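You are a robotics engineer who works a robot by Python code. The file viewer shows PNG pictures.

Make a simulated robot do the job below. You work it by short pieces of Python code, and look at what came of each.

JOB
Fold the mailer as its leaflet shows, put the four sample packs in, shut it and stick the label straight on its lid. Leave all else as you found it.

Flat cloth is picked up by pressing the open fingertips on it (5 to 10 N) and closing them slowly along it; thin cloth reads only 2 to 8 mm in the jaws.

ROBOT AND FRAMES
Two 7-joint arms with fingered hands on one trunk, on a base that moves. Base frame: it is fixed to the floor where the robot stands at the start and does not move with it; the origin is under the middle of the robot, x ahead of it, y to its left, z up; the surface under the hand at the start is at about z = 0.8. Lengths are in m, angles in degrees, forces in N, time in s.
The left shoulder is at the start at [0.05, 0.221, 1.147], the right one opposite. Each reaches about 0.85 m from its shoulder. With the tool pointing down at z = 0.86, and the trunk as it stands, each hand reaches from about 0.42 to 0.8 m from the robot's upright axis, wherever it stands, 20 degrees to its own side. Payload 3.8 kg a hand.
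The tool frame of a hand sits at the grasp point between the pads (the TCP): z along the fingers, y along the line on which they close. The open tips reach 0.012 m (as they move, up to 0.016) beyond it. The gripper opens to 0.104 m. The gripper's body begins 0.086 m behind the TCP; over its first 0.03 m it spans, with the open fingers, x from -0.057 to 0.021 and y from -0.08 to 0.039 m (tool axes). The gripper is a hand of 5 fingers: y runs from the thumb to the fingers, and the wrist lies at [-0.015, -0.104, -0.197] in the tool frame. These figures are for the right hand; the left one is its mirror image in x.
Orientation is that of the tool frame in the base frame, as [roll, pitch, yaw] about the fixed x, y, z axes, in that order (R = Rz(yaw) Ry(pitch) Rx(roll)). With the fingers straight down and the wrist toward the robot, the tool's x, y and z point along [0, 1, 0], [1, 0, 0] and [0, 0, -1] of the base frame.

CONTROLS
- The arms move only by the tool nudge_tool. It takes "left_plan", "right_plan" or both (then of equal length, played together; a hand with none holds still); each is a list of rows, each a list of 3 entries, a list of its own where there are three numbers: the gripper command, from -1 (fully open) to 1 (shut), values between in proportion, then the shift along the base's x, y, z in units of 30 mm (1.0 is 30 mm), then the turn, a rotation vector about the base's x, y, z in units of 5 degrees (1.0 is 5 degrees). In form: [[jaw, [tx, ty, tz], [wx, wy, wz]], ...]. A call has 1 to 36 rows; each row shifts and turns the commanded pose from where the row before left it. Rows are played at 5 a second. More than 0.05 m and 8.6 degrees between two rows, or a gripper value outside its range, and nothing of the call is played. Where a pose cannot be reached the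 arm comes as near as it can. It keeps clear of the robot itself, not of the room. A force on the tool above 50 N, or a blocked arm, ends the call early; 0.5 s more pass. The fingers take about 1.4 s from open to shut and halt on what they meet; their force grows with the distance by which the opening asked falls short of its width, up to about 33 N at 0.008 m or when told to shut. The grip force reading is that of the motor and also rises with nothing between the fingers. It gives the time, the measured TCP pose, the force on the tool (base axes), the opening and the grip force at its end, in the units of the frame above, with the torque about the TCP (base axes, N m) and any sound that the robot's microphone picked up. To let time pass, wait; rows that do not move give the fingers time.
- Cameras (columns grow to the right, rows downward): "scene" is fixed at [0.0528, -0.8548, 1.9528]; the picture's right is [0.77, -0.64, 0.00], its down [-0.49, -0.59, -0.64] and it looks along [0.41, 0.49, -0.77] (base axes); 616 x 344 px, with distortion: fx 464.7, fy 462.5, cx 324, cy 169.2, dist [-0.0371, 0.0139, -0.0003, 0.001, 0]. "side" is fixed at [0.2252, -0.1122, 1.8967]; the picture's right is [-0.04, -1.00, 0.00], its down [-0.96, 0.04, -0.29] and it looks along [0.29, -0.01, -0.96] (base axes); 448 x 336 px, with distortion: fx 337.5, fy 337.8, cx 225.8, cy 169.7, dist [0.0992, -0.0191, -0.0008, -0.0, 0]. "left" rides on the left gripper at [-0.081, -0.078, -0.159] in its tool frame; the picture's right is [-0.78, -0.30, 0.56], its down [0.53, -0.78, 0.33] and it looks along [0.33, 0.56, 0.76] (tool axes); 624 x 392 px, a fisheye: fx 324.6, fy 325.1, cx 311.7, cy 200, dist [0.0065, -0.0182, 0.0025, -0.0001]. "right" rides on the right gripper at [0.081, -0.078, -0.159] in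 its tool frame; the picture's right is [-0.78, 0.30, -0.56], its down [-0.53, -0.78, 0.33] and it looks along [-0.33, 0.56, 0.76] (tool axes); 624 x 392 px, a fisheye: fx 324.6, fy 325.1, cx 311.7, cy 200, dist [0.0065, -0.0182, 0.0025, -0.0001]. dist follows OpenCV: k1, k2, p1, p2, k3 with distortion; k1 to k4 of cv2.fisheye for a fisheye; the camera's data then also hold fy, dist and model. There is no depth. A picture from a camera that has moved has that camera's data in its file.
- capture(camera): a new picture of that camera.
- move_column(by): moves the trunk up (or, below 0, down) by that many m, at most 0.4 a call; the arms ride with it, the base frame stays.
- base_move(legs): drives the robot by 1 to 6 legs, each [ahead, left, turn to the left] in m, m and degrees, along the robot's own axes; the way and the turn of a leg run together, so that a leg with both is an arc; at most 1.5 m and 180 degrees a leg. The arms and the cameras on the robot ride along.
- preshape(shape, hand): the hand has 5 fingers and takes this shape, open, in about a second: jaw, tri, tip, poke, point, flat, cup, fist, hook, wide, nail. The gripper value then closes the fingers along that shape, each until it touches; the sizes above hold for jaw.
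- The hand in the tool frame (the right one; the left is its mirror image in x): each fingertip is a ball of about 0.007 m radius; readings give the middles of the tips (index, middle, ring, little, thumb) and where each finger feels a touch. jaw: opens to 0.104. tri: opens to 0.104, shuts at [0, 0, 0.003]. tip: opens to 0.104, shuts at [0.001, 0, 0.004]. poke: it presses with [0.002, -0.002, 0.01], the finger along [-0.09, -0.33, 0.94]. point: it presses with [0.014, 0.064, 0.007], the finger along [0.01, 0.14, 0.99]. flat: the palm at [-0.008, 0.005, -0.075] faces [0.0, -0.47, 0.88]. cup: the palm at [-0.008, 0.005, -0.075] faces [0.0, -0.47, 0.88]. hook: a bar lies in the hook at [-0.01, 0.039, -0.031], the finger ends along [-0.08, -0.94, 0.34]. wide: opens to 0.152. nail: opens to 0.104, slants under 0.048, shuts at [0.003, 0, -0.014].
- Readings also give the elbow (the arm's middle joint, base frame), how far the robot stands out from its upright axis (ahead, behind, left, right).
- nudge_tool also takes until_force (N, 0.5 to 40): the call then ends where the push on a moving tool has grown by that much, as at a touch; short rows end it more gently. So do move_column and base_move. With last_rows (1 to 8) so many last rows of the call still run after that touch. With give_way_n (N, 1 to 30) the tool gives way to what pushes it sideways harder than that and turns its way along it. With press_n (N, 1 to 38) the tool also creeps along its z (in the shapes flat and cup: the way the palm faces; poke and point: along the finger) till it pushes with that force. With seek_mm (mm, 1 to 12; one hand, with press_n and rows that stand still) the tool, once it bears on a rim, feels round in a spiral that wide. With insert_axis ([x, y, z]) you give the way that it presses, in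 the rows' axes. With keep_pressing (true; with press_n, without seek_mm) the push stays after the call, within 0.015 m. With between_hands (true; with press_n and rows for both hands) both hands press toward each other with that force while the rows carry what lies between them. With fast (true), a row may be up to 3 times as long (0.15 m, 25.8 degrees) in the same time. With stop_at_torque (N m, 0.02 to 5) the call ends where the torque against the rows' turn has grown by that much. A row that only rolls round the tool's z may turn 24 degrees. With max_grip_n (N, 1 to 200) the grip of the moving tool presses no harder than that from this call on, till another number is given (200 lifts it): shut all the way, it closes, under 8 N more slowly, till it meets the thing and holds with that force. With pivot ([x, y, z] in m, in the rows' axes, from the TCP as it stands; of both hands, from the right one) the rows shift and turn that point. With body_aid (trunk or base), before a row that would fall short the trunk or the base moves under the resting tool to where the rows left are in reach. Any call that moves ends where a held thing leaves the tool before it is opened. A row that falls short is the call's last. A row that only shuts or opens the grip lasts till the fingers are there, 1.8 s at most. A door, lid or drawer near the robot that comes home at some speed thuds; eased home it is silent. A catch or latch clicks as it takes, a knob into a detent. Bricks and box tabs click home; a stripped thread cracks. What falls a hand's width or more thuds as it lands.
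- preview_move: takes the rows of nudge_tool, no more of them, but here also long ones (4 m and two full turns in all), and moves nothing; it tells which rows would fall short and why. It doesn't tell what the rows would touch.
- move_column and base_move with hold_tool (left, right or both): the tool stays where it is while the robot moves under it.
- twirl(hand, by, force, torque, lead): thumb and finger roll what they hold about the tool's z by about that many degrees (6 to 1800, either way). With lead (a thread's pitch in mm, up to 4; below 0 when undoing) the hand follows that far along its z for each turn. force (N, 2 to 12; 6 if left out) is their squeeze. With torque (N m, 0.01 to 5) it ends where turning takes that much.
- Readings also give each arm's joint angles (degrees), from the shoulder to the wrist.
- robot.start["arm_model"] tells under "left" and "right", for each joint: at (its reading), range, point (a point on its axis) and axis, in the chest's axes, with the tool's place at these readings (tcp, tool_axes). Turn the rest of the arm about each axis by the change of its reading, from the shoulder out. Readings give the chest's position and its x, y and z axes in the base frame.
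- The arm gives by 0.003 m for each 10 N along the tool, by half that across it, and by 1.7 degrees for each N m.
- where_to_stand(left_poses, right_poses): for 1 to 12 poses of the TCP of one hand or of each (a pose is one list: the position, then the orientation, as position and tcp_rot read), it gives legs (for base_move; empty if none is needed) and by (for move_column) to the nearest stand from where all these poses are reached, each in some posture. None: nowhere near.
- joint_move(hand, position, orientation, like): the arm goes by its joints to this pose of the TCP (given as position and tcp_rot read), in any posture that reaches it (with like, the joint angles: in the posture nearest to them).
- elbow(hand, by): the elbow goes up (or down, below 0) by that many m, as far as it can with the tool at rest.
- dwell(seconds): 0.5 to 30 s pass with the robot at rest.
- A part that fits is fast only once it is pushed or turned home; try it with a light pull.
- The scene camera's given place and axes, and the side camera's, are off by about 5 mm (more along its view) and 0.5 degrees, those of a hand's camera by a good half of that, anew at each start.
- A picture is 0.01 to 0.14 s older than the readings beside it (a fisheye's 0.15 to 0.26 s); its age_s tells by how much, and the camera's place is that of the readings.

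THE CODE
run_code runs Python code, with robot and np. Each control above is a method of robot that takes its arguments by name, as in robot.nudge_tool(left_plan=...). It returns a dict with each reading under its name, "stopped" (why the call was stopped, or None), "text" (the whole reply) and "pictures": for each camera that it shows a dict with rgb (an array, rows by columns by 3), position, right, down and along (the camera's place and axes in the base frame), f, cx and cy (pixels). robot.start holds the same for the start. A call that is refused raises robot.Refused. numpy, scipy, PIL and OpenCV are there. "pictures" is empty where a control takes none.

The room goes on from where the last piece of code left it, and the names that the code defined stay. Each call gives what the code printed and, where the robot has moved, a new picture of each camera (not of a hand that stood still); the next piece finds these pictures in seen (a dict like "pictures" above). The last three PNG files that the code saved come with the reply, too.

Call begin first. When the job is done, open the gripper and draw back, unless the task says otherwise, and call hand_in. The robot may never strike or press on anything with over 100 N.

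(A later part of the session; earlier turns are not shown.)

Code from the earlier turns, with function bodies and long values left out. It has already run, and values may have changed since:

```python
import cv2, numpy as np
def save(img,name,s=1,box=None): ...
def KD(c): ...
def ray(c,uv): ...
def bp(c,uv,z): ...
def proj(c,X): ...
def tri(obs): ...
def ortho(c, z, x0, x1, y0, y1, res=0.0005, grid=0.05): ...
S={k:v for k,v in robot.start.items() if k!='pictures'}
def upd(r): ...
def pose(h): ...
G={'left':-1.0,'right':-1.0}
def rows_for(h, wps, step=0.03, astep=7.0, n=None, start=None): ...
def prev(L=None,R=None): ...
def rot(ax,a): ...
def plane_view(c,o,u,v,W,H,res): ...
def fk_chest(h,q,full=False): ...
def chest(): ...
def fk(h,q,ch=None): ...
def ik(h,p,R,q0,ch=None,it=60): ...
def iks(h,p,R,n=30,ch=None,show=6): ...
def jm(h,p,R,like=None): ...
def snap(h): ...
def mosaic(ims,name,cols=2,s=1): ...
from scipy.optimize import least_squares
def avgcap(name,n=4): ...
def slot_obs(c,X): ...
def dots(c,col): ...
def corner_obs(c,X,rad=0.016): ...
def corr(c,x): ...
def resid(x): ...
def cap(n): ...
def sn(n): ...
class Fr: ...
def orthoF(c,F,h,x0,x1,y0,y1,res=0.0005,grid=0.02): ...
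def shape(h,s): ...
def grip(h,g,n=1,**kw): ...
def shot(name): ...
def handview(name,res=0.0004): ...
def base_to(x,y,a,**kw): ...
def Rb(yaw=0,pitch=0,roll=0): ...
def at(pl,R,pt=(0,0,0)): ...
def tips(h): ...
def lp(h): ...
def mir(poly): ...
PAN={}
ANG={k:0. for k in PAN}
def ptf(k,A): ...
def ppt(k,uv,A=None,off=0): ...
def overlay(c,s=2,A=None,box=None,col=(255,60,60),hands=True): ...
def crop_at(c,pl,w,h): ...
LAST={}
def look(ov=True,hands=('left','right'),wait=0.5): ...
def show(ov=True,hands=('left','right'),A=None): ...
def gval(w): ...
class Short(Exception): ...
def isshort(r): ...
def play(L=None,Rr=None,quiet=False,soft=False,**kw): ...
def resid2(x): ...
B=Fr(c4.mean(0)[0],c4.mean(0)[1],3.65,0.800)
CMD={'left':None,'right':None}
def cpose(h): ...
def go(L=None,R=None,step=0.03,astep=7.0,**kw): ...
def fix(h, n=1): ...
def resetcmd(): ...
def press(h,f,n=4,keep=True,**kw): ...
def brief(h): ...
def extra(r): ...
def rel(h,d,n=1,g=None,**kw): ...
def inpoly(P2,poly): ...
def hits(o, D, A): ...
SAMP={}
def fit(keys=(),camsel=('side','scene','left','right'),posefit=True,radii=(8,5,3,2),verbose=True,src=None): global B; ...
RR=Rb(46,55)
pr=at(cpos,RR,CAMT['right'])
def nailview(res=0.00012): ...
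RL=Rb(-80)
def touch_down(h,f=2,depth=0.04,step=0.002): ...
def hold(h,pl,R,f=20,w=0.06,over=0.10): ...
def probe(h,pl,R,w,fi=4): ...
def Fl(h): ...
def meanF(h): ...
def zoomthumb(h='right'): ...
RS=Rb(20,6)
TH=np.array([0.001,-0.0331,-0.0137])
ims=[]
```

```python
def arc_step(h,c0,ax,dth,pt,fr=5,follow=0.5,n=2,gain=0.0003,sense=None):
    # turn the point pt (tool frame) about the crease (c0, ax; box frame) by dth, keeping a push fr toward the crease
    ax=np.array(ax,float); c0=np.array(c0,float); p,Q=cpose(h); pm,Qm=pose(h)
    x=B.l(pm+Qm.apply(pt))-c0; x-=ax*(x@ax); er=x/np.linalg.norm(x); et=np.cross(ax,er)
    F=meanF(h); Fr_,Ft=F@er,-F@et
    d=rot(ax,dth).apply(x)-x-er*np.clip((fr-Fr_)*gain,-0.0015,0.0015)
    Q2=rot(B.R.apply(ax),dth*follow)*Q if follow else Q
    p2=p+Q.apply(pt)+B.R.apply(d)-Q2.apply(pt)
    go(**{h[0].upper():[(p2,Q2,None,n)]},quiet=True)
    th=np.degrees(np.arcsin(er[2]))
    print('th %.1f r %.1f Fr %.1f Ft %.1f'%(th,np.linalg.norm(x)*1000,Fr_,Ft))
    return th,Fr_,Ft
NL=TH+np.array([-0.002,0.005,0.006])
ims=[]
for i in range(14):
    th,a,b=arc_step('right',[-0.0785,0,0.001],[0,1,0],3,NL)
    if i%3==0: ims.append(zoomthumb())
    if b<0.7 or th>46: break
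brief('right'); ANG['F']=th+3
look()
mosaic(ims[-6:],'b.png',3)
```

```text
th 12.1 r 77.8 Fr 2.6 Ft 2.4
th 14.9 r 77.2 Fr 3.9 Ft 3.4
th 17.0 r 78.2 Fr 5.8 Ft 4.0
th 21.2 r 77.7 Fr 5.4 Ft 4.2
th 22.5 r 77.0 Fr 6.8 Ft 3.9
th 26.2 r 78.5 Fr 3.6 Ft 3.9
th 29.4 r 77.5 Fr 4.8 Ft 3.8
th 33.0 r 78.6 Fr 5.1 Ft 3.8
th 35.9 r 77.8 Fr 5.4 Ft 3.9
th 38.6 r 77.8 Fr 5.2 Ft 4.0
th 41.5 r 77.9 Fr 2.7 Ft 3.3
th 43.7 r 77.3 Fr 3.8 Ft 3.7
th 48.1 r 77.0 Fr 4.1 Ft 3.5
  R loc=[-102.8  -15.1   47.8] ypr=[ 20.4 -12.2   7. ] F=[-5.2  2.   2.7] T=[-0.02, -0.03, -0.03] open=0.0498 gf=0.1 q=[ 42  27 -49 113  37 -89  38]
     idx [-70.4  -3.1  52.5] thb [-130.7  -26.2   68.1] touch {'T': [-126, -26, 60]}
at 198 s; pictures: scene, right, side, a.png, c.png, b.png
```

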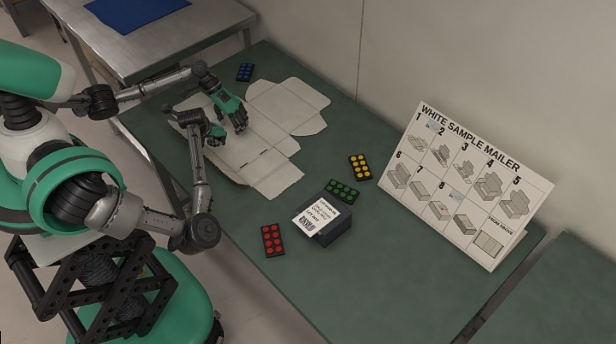

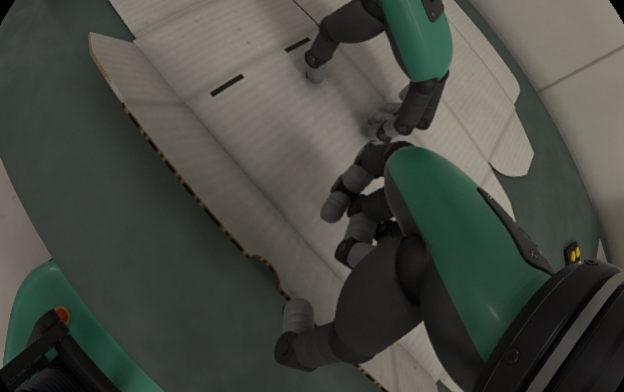

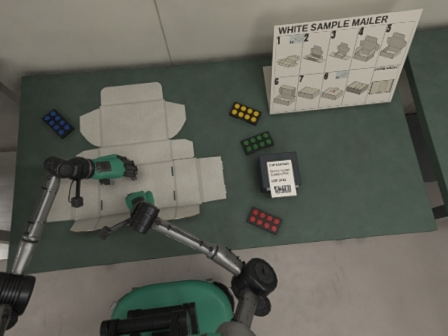

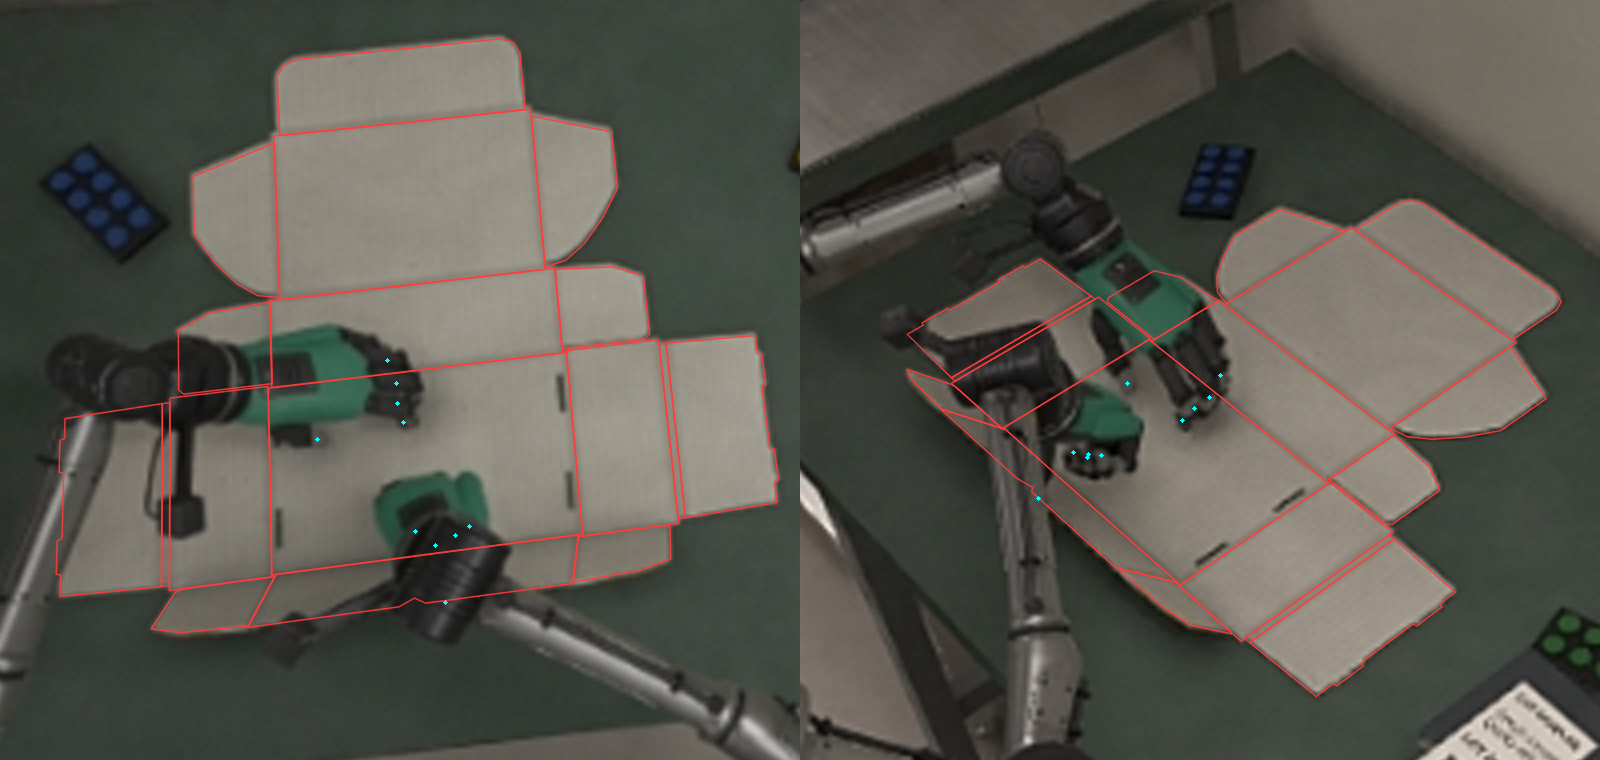

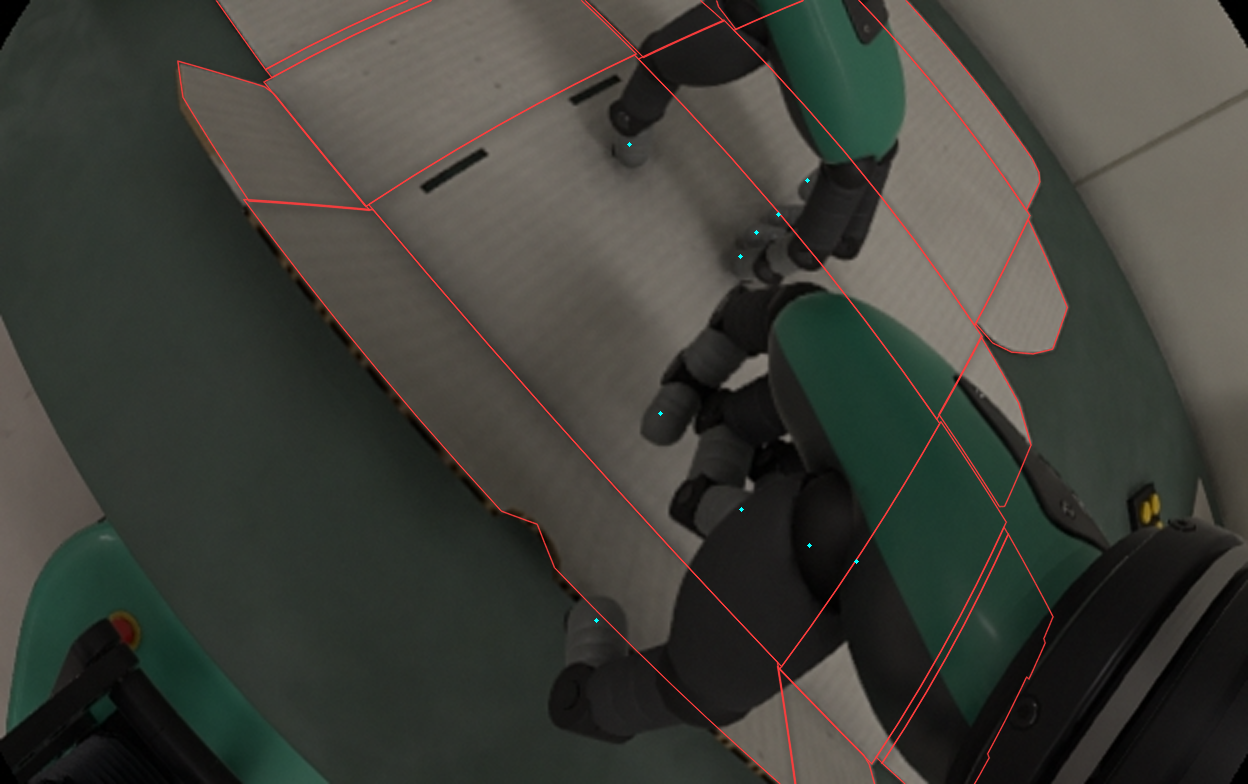

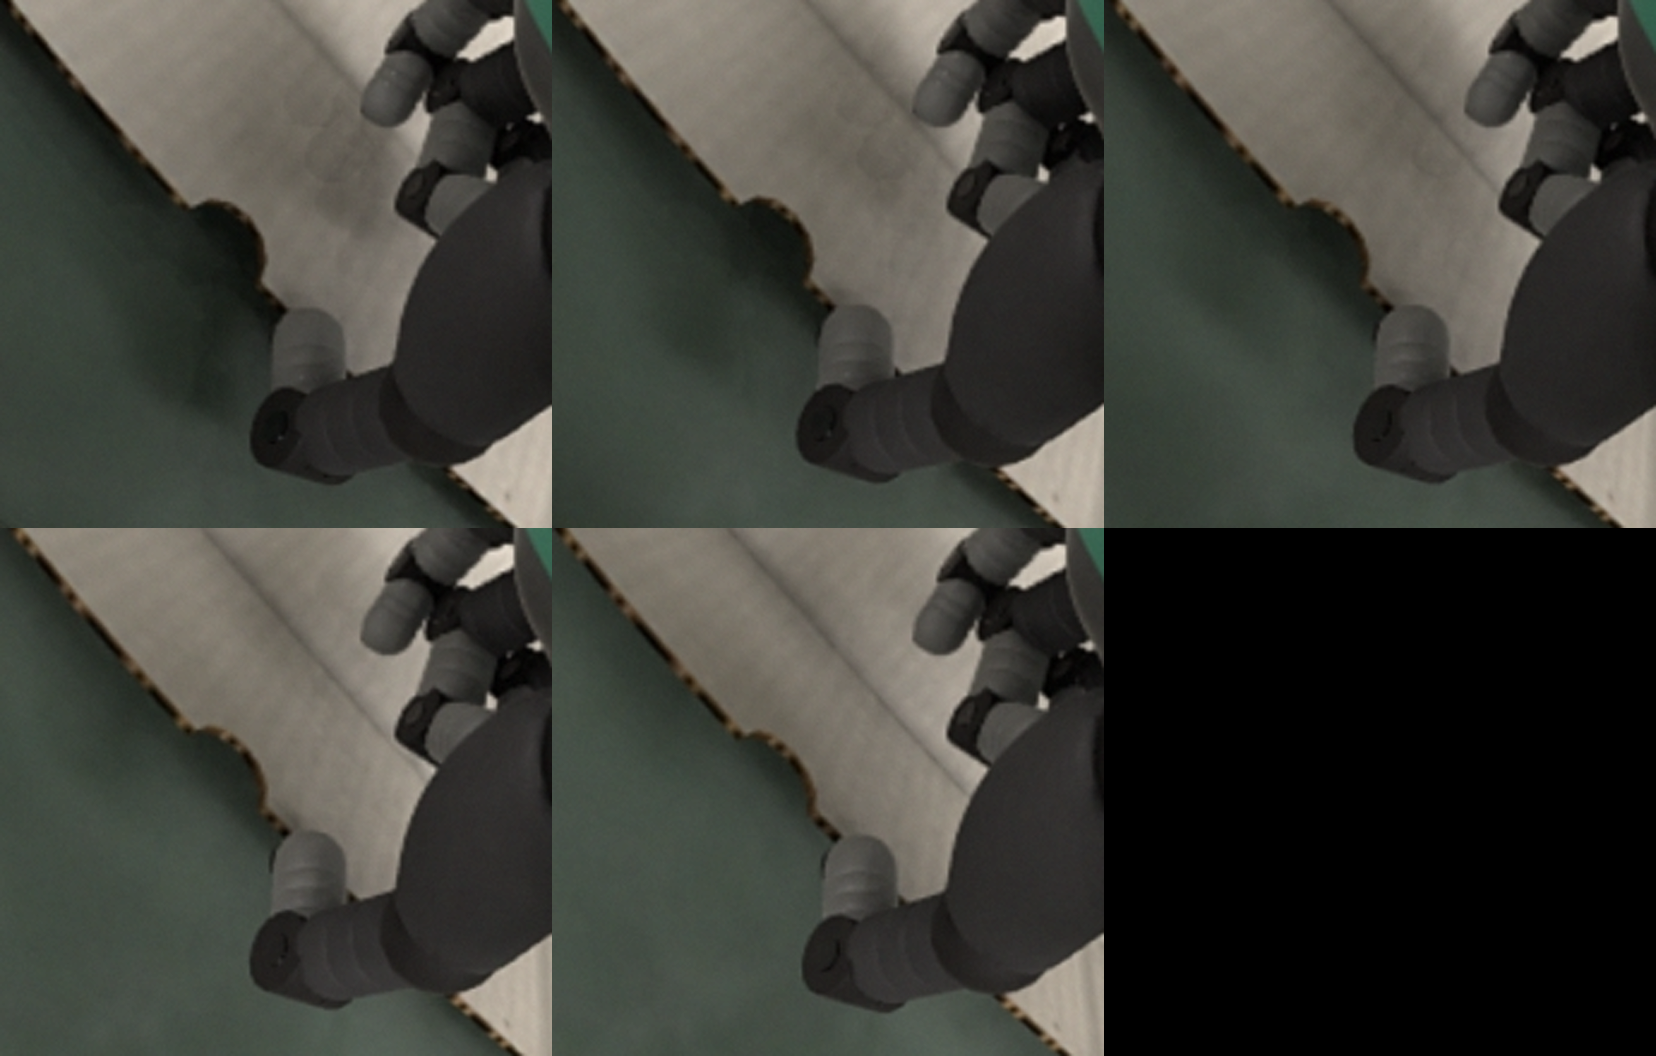

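```python
for i in range(12):
    th,a,b=arc_step('right',[-0.0785,0,0.001],[0,1,0],-3,NL,fr=2)
    if b<0.6: break
t=np.radians(th)
rel('right',[-0.012*np.cos(t),0,0.012*np.sin(t)],3)
rel('right',[-0.01,0,0.0],2)
ANG['F']=th; look(); fit(['F','eFL','eFR']); show(hands=('right',))
```

```text
th 51.4 r 76.7 Fr 4.6 Ft 3.5
th 49.6 r 77.7 Fr 2.2 Ft 2.4
th 46.6 r 77.8 Fr 2.4 Ft 2.3
th 43.3 r 78.3 Fr 3.3 Ft 1.1
th 39.4 r 78.1 Fr 1.4 Ft 1.0
th 37.6 r 79.9 Fr 0.5 Ft 0.2
  R loc=[-126.   -13.5   42.2] ypr=[20.1 -3.7  3.9] F=[-0.7 -0.9  0.5] T=[0.01, 0.03, 0.01] open=0.0497 gf=0.1 q=[ 36  32 -52 123  26 -84  42]
     idx [-94.8  -1.4  51.9] thb [-155.7  -24.1   57.3] touch {}
  R loc=[-137.7  -15.5   41.5] ypr=[20.  -3.8  3.8] F=[0.1 0.3 0.3] T=[-0.01, 0.02, -0.01] open=0.0497 gf=0.0 q=[ 36  33 -53 125  26 -85  44]
     idx [-106.4   -3.4   51.2] thb [-167.3  -26.    56.7] touch {}
fit n=588 med=0.26 [506.47 172.52   5.24] {'F': '29.8±0.5', 'eFL': '-0.1±0.5', 'eFR': '-0.1±0.6'}
at 208 s; pictures: scene, right, side, c.png, a.png, b.png
```

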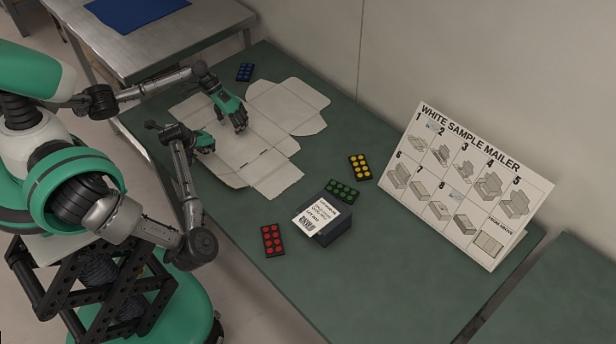

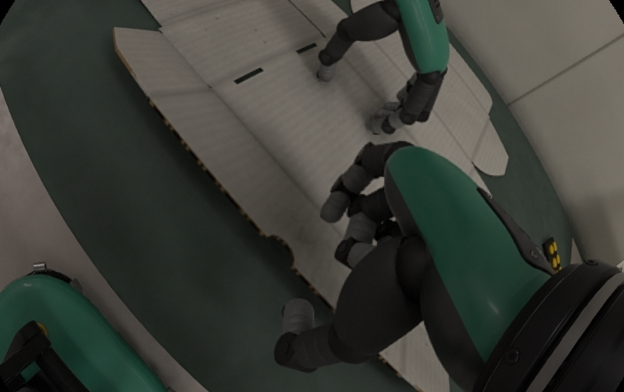

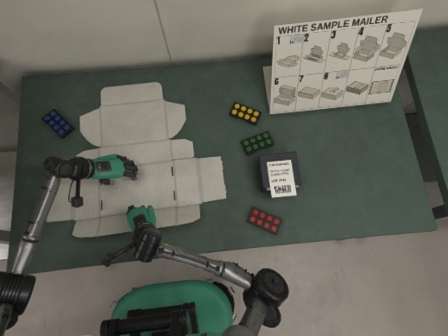

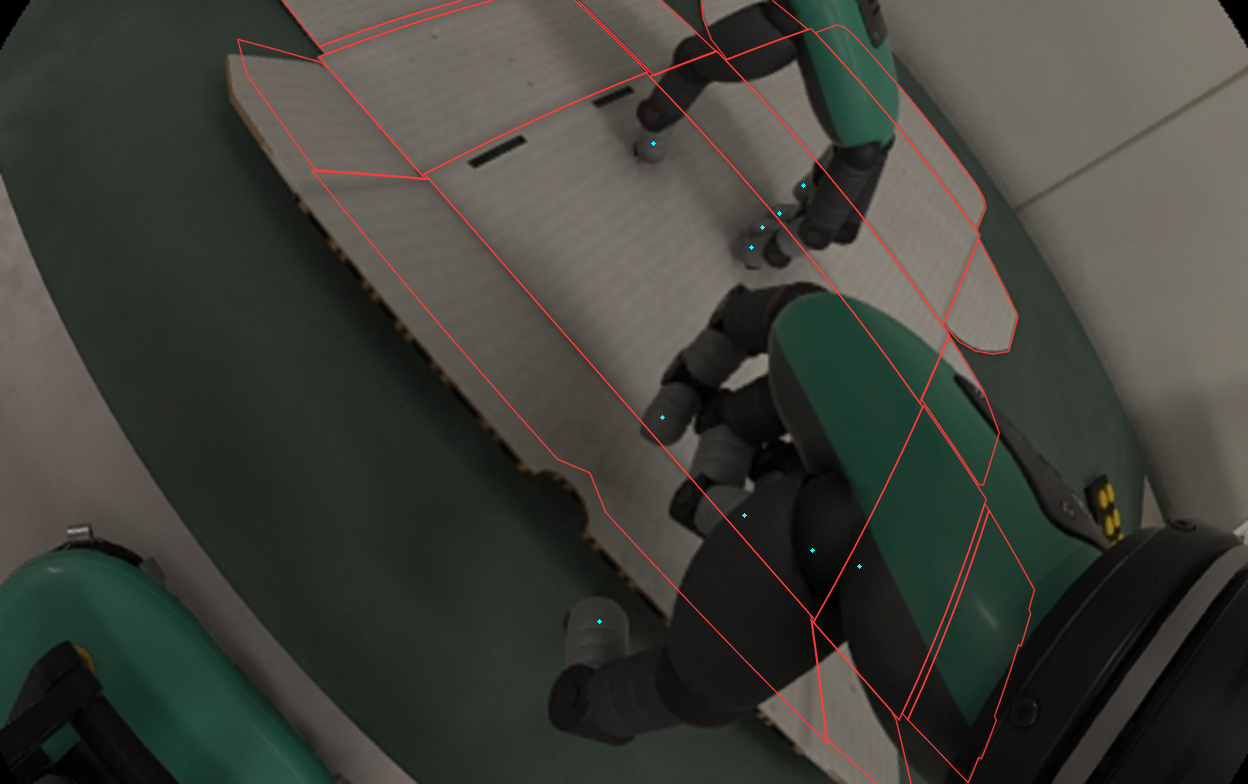

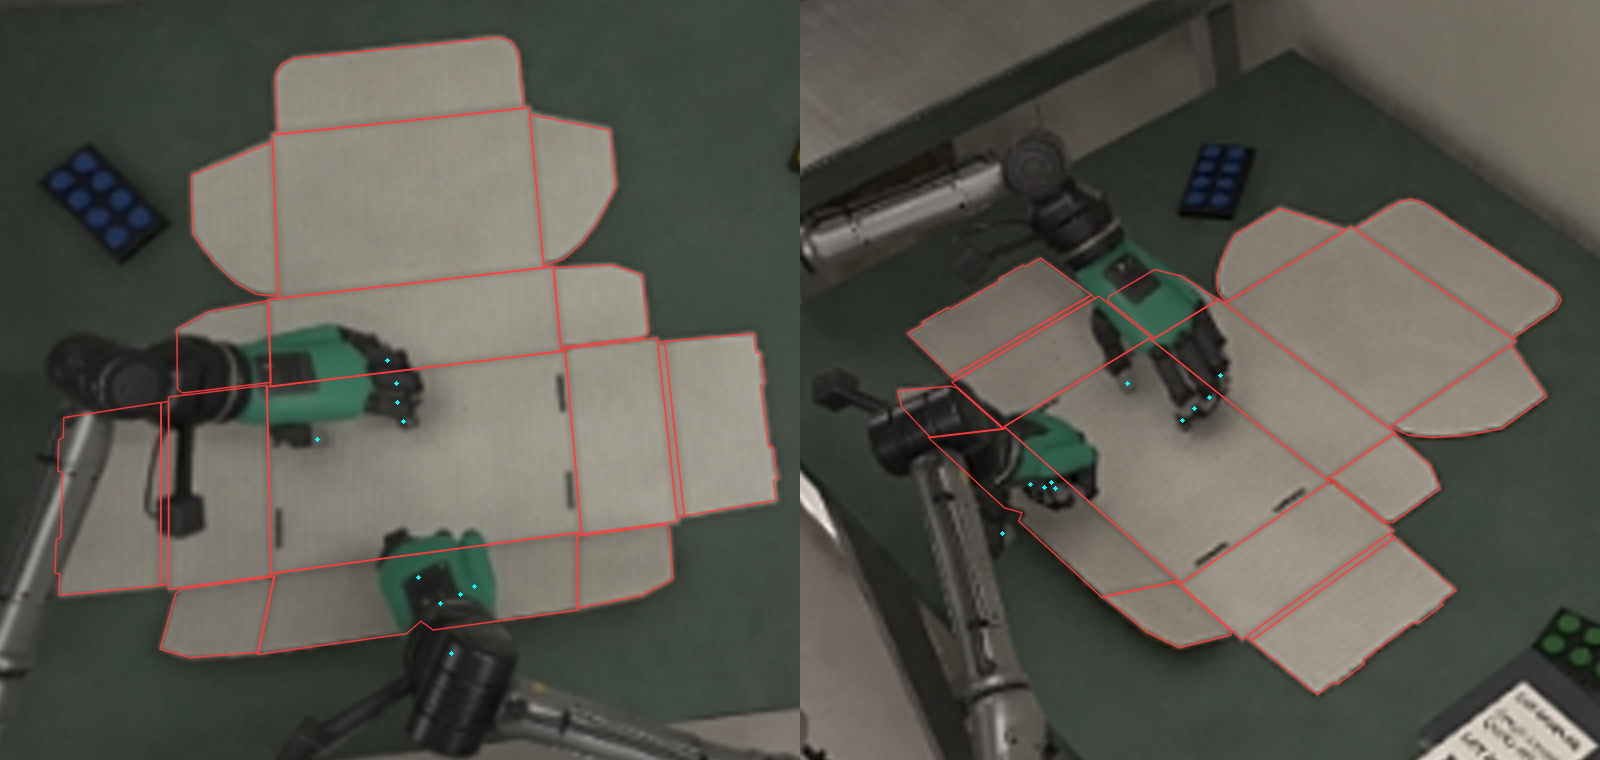

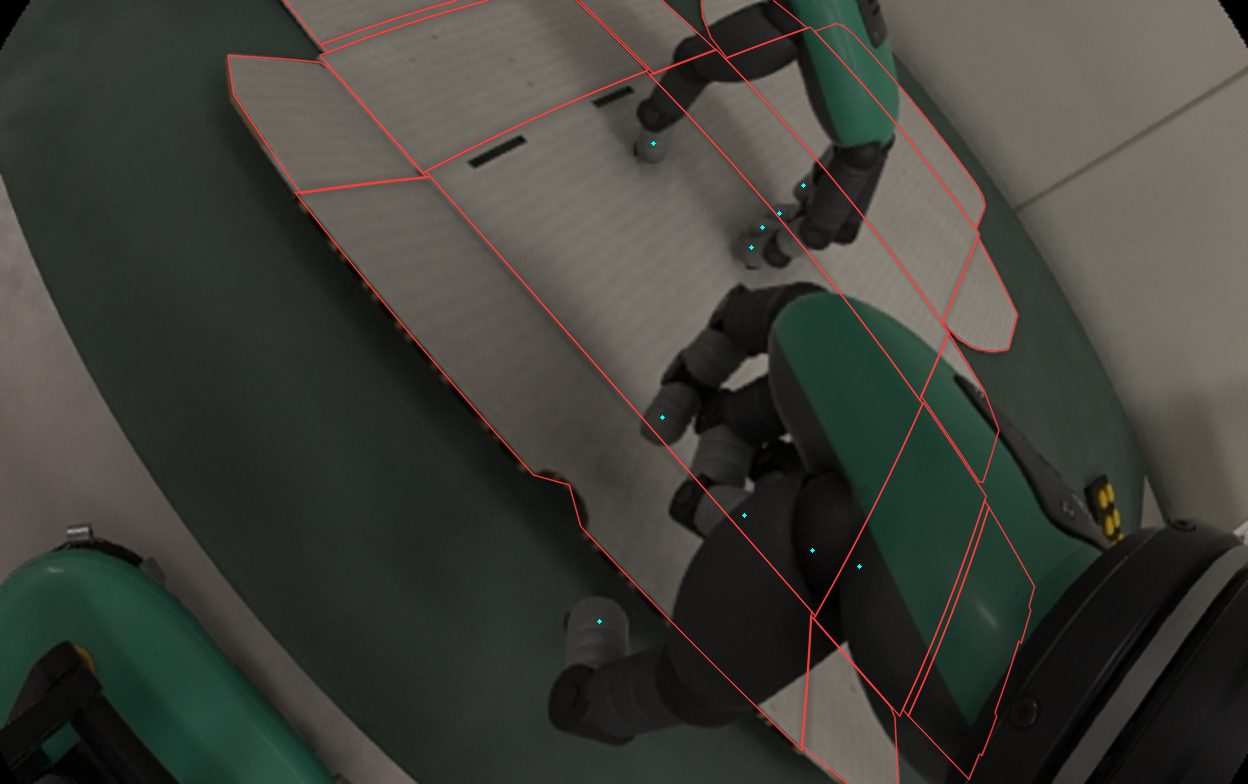

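```python
press('left',28,4,quiet=True)
RS=Rb(5,0)
def wallpt(th,r,off):
    # front wall: point at radius r, off the outer face
    t=np.radians(th); return np.array([-0.0785-r*np.cos(t)-off*np.sin(t),0,0.001+r*np.sin(t)-off*np.cos(t)])
V=np.array([0,-0.058,0])
go(R=[(at(np.array([-0.175,0,0.045])+V,RS,TH),RS,None),(at(np.array([-0.170,0,0.028])+V,RS,TH),RS,None)])
go(R=[(at(wallpt(26,0.074,0.009)+V,RS,TH),RS,None)],step=0.01)
for th in (35,45,55,65,75,85,95,105):
    r_=0.074-0.008*min(1,(th-26)/30)
    go(R=[(at(wallpt(th,r_,0.009)+V,RS,TH),RS,None,2)],quiet=True); print(th,np.round(Fl('right'),1),np.round(tips('right')[4]*1000,1))
brief('right')
ANG['F']=104; look(); fit(['F','eFL','eFR']); show(hands=('right',))
```

```text
R loc=[-134.4  -57.3   14. ] ypr=[5.1 0.5 0.2] F=[-0.2  0.4  0.2] T=[0.01, -0.02, -0.01] open=0.0497 gf=0.0 q=[ 30  36 -54 128  10 -86  56]
     idx [-101.9  -53.    26.1] thb [-166.8  -59.1   26.7] touch {'i': [-105, -50, 18]}
  R loc=[-113.1  -55.4   12. ] ypr=[5.2 0.5 0.1] F=[ 0.6 -0.8  0.2] T=[-0.03, 0.01, -0.03] open=0.0497 gf=0.0 q=[ 32  34 -53 123  11 -85  54]
     idx [-80.7 -51.1  24.1] thb [-145.6  -57.3   24.7] touch {}
35 [-0.4  0.   0.1] [-138.9  -56.4   34. ]
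45 [-2.1 -0.  -1.7] [-129.4  -55.9   43.3]
55 [-4.2  0.8 -0.5] [-119.1  -57.7   51.3]
65 [-4.1  0.9 -1.3] [-113.3  -58.4   55.5]
75 [-4.   1.5 -4. ] [-101.9  -56.6   60. ]
85 [-2.6  0.5 -2.4] [-91.8 -58.1  63.4]
95 [-4.2  0.4 -1.2] [-79.  -58.1  67. ]
105 [-4.  -0.  -0.5] [-68.5 -57.6  68.9]
  R loc=[-36.5 -55.7  56. ] ypr=[5.3 0.5 0.1] F=[-4.  -0.  -0.5] T=[0.05, -0.01, 0.01] open=0.0494 gf=0.0 q=[ 43  28 -49 111  19 -85  47]
     idx [ -4.1 -51.3  68.1] thb [-68.5 -57.6  68.9] touch {'T': [-64, -60, 61]}
fit n=459 med=0.27 [506.92 172.5    5.33] {'F': '-56.1±2.3', 'eFL': '-18.6±2.3', 'eFR': '-0.1±20.0'}
at 218 s; pictures: scene, right, side, c.png, a.png, b.png
```

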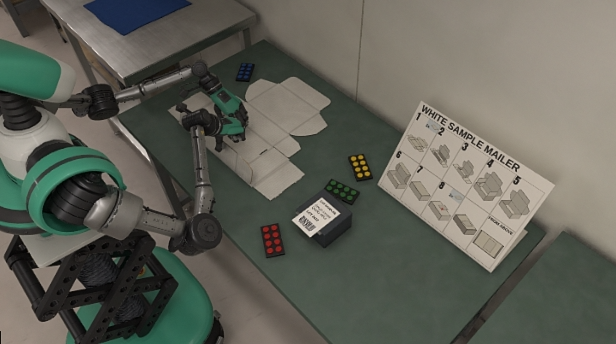

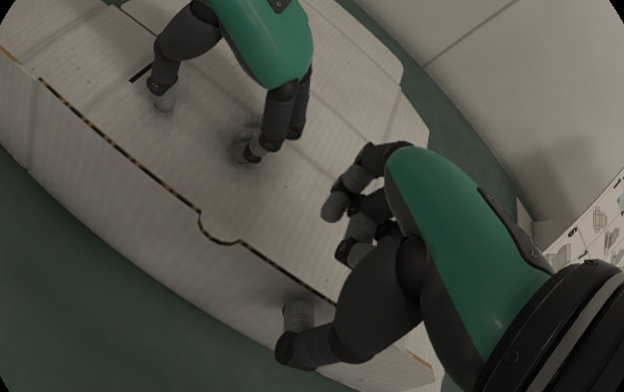

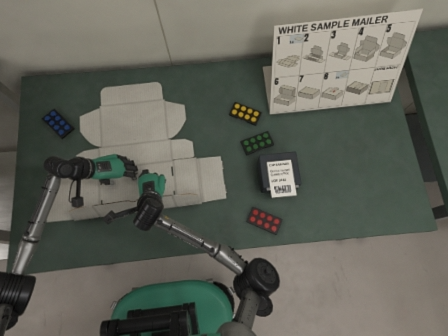

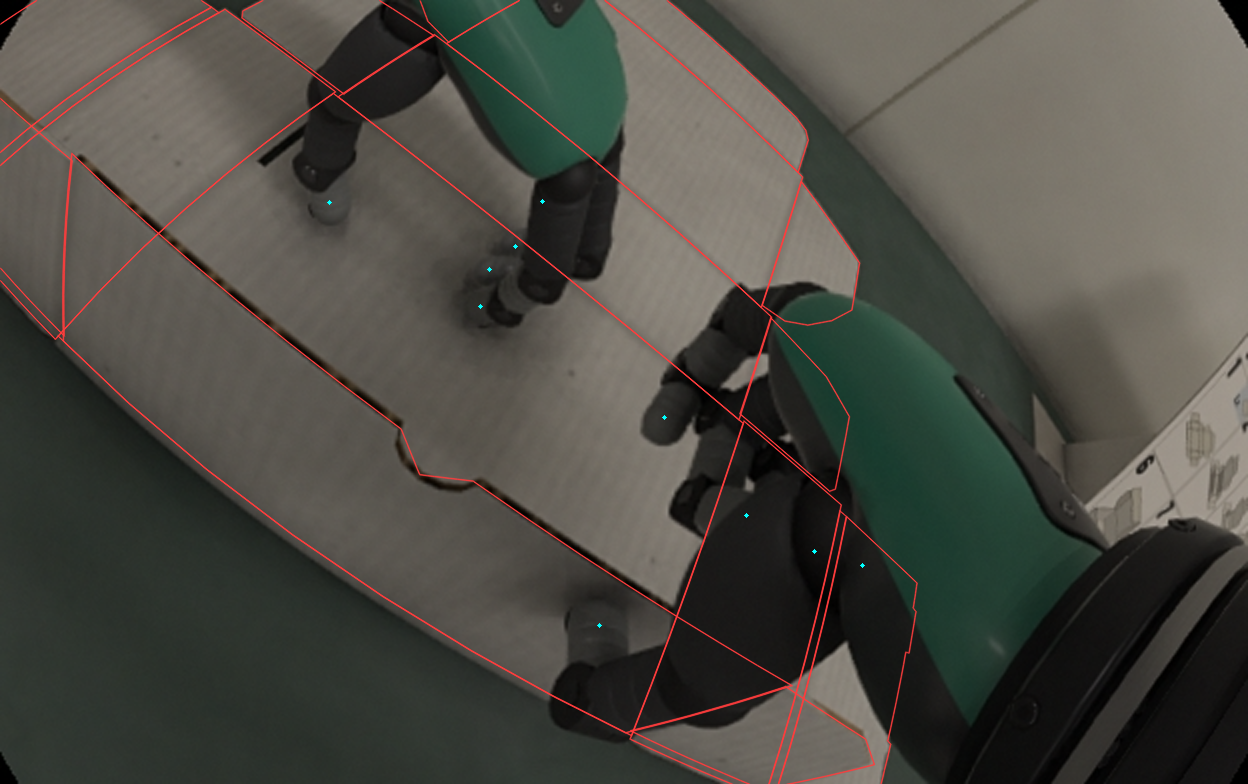

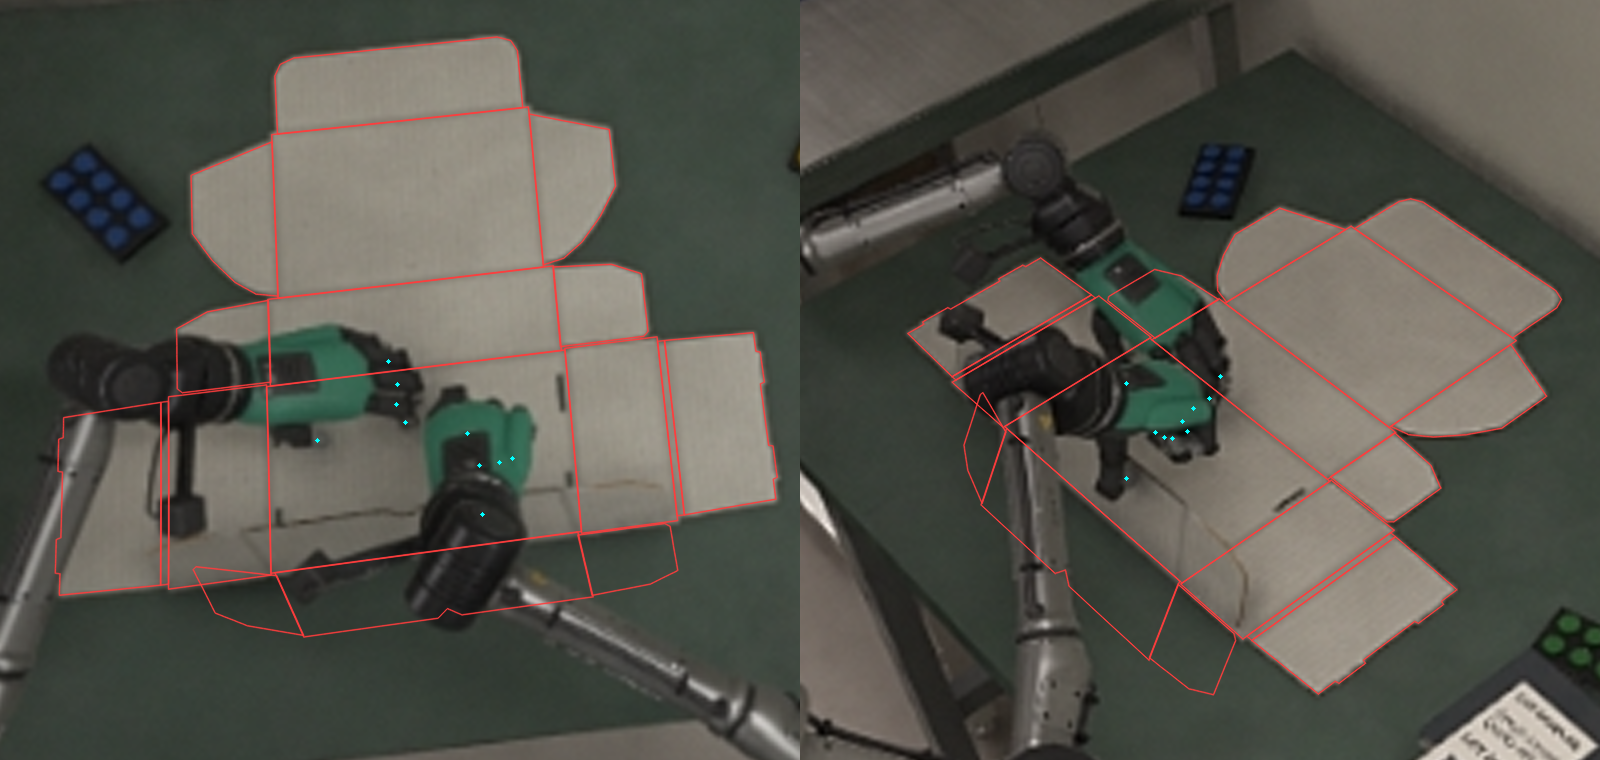

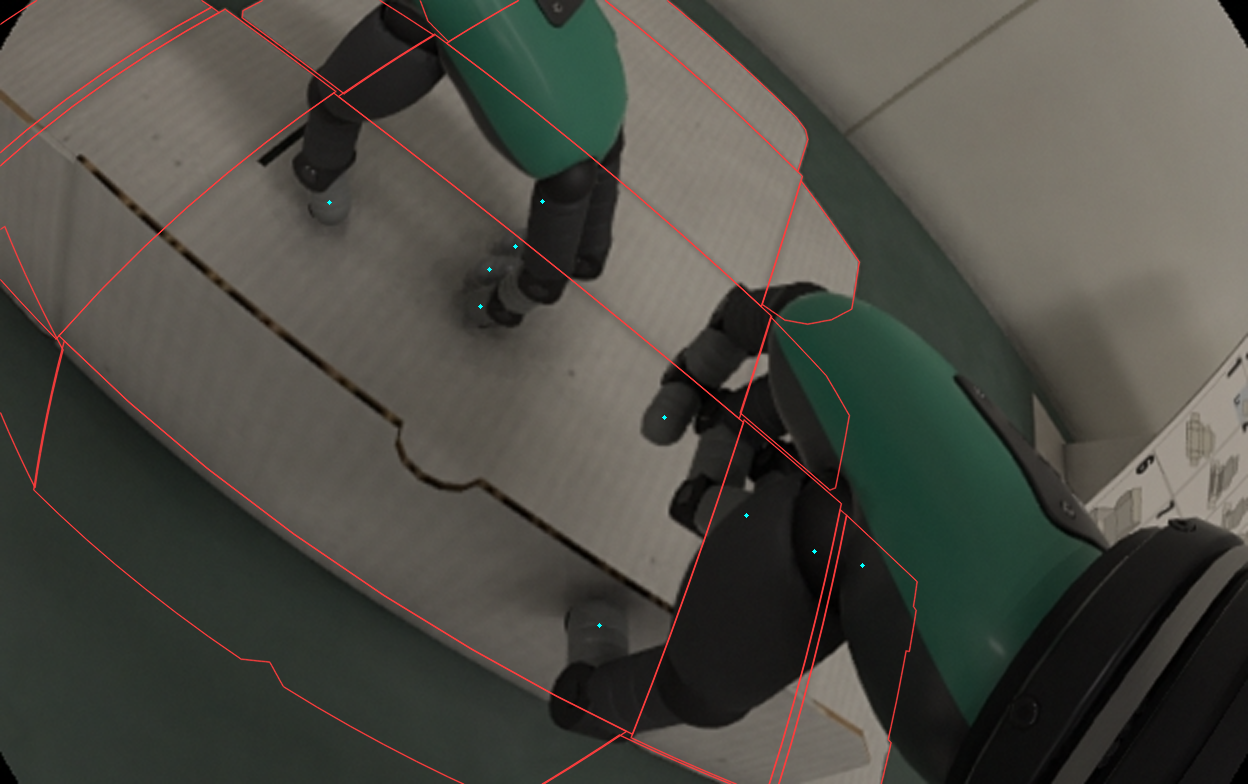

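```python
ANG.update(F=104,eFL=0,eFR=0)
# mark the samples that lie on a crease (neighbouring panel in the flat blank)
FREE={}
for k in PAN:
    p,t,nn=SAMP[k]; q=p+nn*1.0; ins=np.zeros(len(p),bool)
    for j in PAN:
        if j!=k and (PAN[j][0]==k or PAN[k][0]==j): ins|=inpoly(q,PAN[j][3])
    FREE[k]=~ins
def fit(keys=(),camsel=('side','scene','left','right'),posefit=True,radii=(7,5,3,2),verbose=True,src=None):
    global B
    src=src or LAST; keys=list(keys)
    x=np.array([B.o[0]*1000,B.o[1]*1000,B.a]+[ANG[k] for k in keys],float); xi=x.copy()
    def st(x):
        A=dict(ANG); A.update(zip(keys,x[3:])); return Fr(x[0]/1000,x[1]/1000,x[2],0.8),A
    for rad0 in radii:
        F,A=st(x); M=[]
        for n in camsel:
            rad=rad0*(1.5 if n.startswith(('left','right')) else 0.7)
            c=src[n]; g=cv2.GaussianBlur(c['rgb'][...,0].astype(np.float32),(0,0),0.6); H,W=g.shape; o=F.l(c['position'])
            rgbf=c['rgb'].astype(np.float32)
            for k in PAN:
                p,t,nn=[a[FREE[k]] for a in SAMP[k]]
                if len(p)<2: continue
                X=ppt(k,p,A); uv=proj(c,F.w(X)); u2=proj(c,F.w(ppt(k,p+t,A))); u3=proj(c,F.w(ppt(k,p+nn*10,A)))
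                tt=u2-uv; tl=np.linalg.norm(tt,axis=1,keepdims=True)+1e-9; tt/=tl; N=np.c_[tt[:,1],-tt[:,0]]; sg=((u3-uv)*N).sum(1); N*=np.where(sg>=0,1,-1)[:,None]
                ok=(uv[:,0]>6)&(uv[:,0]<W-6)&(uv[:,1]>6)&(uv[:,1]<H-6)&((F.w(X)-c['position'])@c['along']>0.02)&(tl[:,0]>0.1)
                D=X-o; T,_=hits(o,D,A); ok&=T>1-0.004/np.linalg.norm(D,axis=1)
                if not ok.any(): continue
                p,uv,N,sg,nn=p[ok],uv[ok],N[ok],sg[ok],nn[ok]
                Do=F.R.inv().apply(ray(c,uv+N*2.5)); T2,_=hits(o,Do,A); sil=~np.isfinite(T2)
                facing=((ppt(k,p+nn,A).reshape(-1,3)-ppt(k,p,A).reshape(-1,3))*1000*(-Do)).sum(1)
                s=np.arange(-rad-3,rad+3.01,0.25); U=(uv[:,None]+s[None,:,None]*N[:,None]).astype(np.float32)
                pr=cv2.remap(g,U[...,0],U[...,1],cv2.INTER_LINEAR); col=cv2.remap(rgbf,U[...,0],U[...,1],cv2.INTER_LINEAR)
                wt=1-0.3*np.abs(s[12:-12])/rad
                for i in range(len(p)):
                    if sil[i] and abs(sg[i])>0.6:
                        d=pr[i,10:-14]-pr[i,14:-10]; j=np.argmax(d*wt); ci,co=col[i,j+4],col[i,j+20]
                        if d[j]>6 and 0<j<len(d)-1 and ci[0]>55 and ci[0]>=ci[1]-1 and ci[0]>ci[2]+4 and co[1]>co[0]+2 and ci[0]>1.35*co[0]: M.append((n,k,p[i],uv[i]+N[i]*s[12+j],N[i]))
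                    elif not sil[i] and facing[i]>0.25:
                        bl=col[i,:,2]; d=np.minimum(bl[:-24],bl[24:])-bl[12:-12]; j=np.argmax(d*wt)
                        if d[j]>9 and 0<j<len(d)-1 and min(bl[j],bl[j+24])>55: M.append((n,k,p[i],uv[i]+N[i]*s[12+j],N[i]))
        grp={}
        for m in M: grp.setdefault(m[:2],[]).append(m[2:])
        grp={kk:[np.array([m[i] for m in v]) for i in range(3)] for kk,v in grp.items()}
        def res(x):
            F,A=st(x); r=[((proj(src[n],F.w(ppt(k,p,A)))-uv)*N).sum(1)*(1.5 if n in('side','scene') else 0.8) for (n,k),(p,uv,N) in grp.items()]
            return np.r_[np.concatenate(r),(x[:3]-xi[:3])*0.05,(x[3:]-xi[3:])*0.05]
        lim=np.r_[np.array([15,15,5.])*(1 if posefit else 1e-4),np.full(len(keys),12.)]
        so=least_squares(res,x,loss='cauchy',f_scale=max(0.7,rad0/4),bounds=(x-lim,x+lim)); x=so.x
    B,A=st(x); ANG.update(A)
    cov=np.linalg.inv(so.jac.T@so.jac+1e-4*np.eye(len(x)))
    if verbose: print('fit n=%d med=%.2f'%(len(M),np.median(np.abs(so.fun))),np.round(x[:3],2),{k:'%.1f±%.1f'%(a,s) for k,a,s in zip(keys,x[3:],np.sqrt(np.diag(cov))[3:])})
fit(['F','eFL','eFR'])
for th in (97,89,81,70):
    go(R=[(at(wallpt(th,0.066,0.009)+V,RS,TH),RS,None,2)],quiet=True); print(th,np.round(meanF('right'),1),np.round(tips('right')[4]*1000,1))
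rel('right',[0,0,0.03],2)
ANG['F']=83; look(); fit(['F','eFL','eFR']); show(hands=('right','left'))
```

```text
fit n=641 med=0.21 [506.08 172.48   5.29] {'F': '105.0±0.2', 'eFL': '-4.5±1.1', 'eFR': '-0.0±0.7'}
97 [-2.2  0.   0.3] [-77.6 -57.9  68.6]
89 [-1.3  0.2  0. ] [-85.9 -57.9  67. ]
81 [-0.8 -0.3 -0.1] [-94.5 -57.   66.5]
70 [-0.2 -0.3 -0.5] [-106.4  -58.4   61.9]
  R loc=[-74.3 -54.6  77.2] ypr=[5.1 0.5 0.2] F=[ 0.1 -0.1  0. ] T=[0.0, 0.02, 0.0] open=0.0499 gf=0.1 q=[ 41  30 -48 121  19 -92  49]
     idx [-41.9 -50.3  89.3] thb [-106.9  -56.7   90.6] touch {}
fit n=544 med=0.25 [506.73 172.52   5.21] {'F': '72.8±0.5', 'eFL': '-4.0±0.6', 'eFR': '-3.6±0.5'}
at 225 s; pictures: scene, right, side, a.png, b.png, c.png
```

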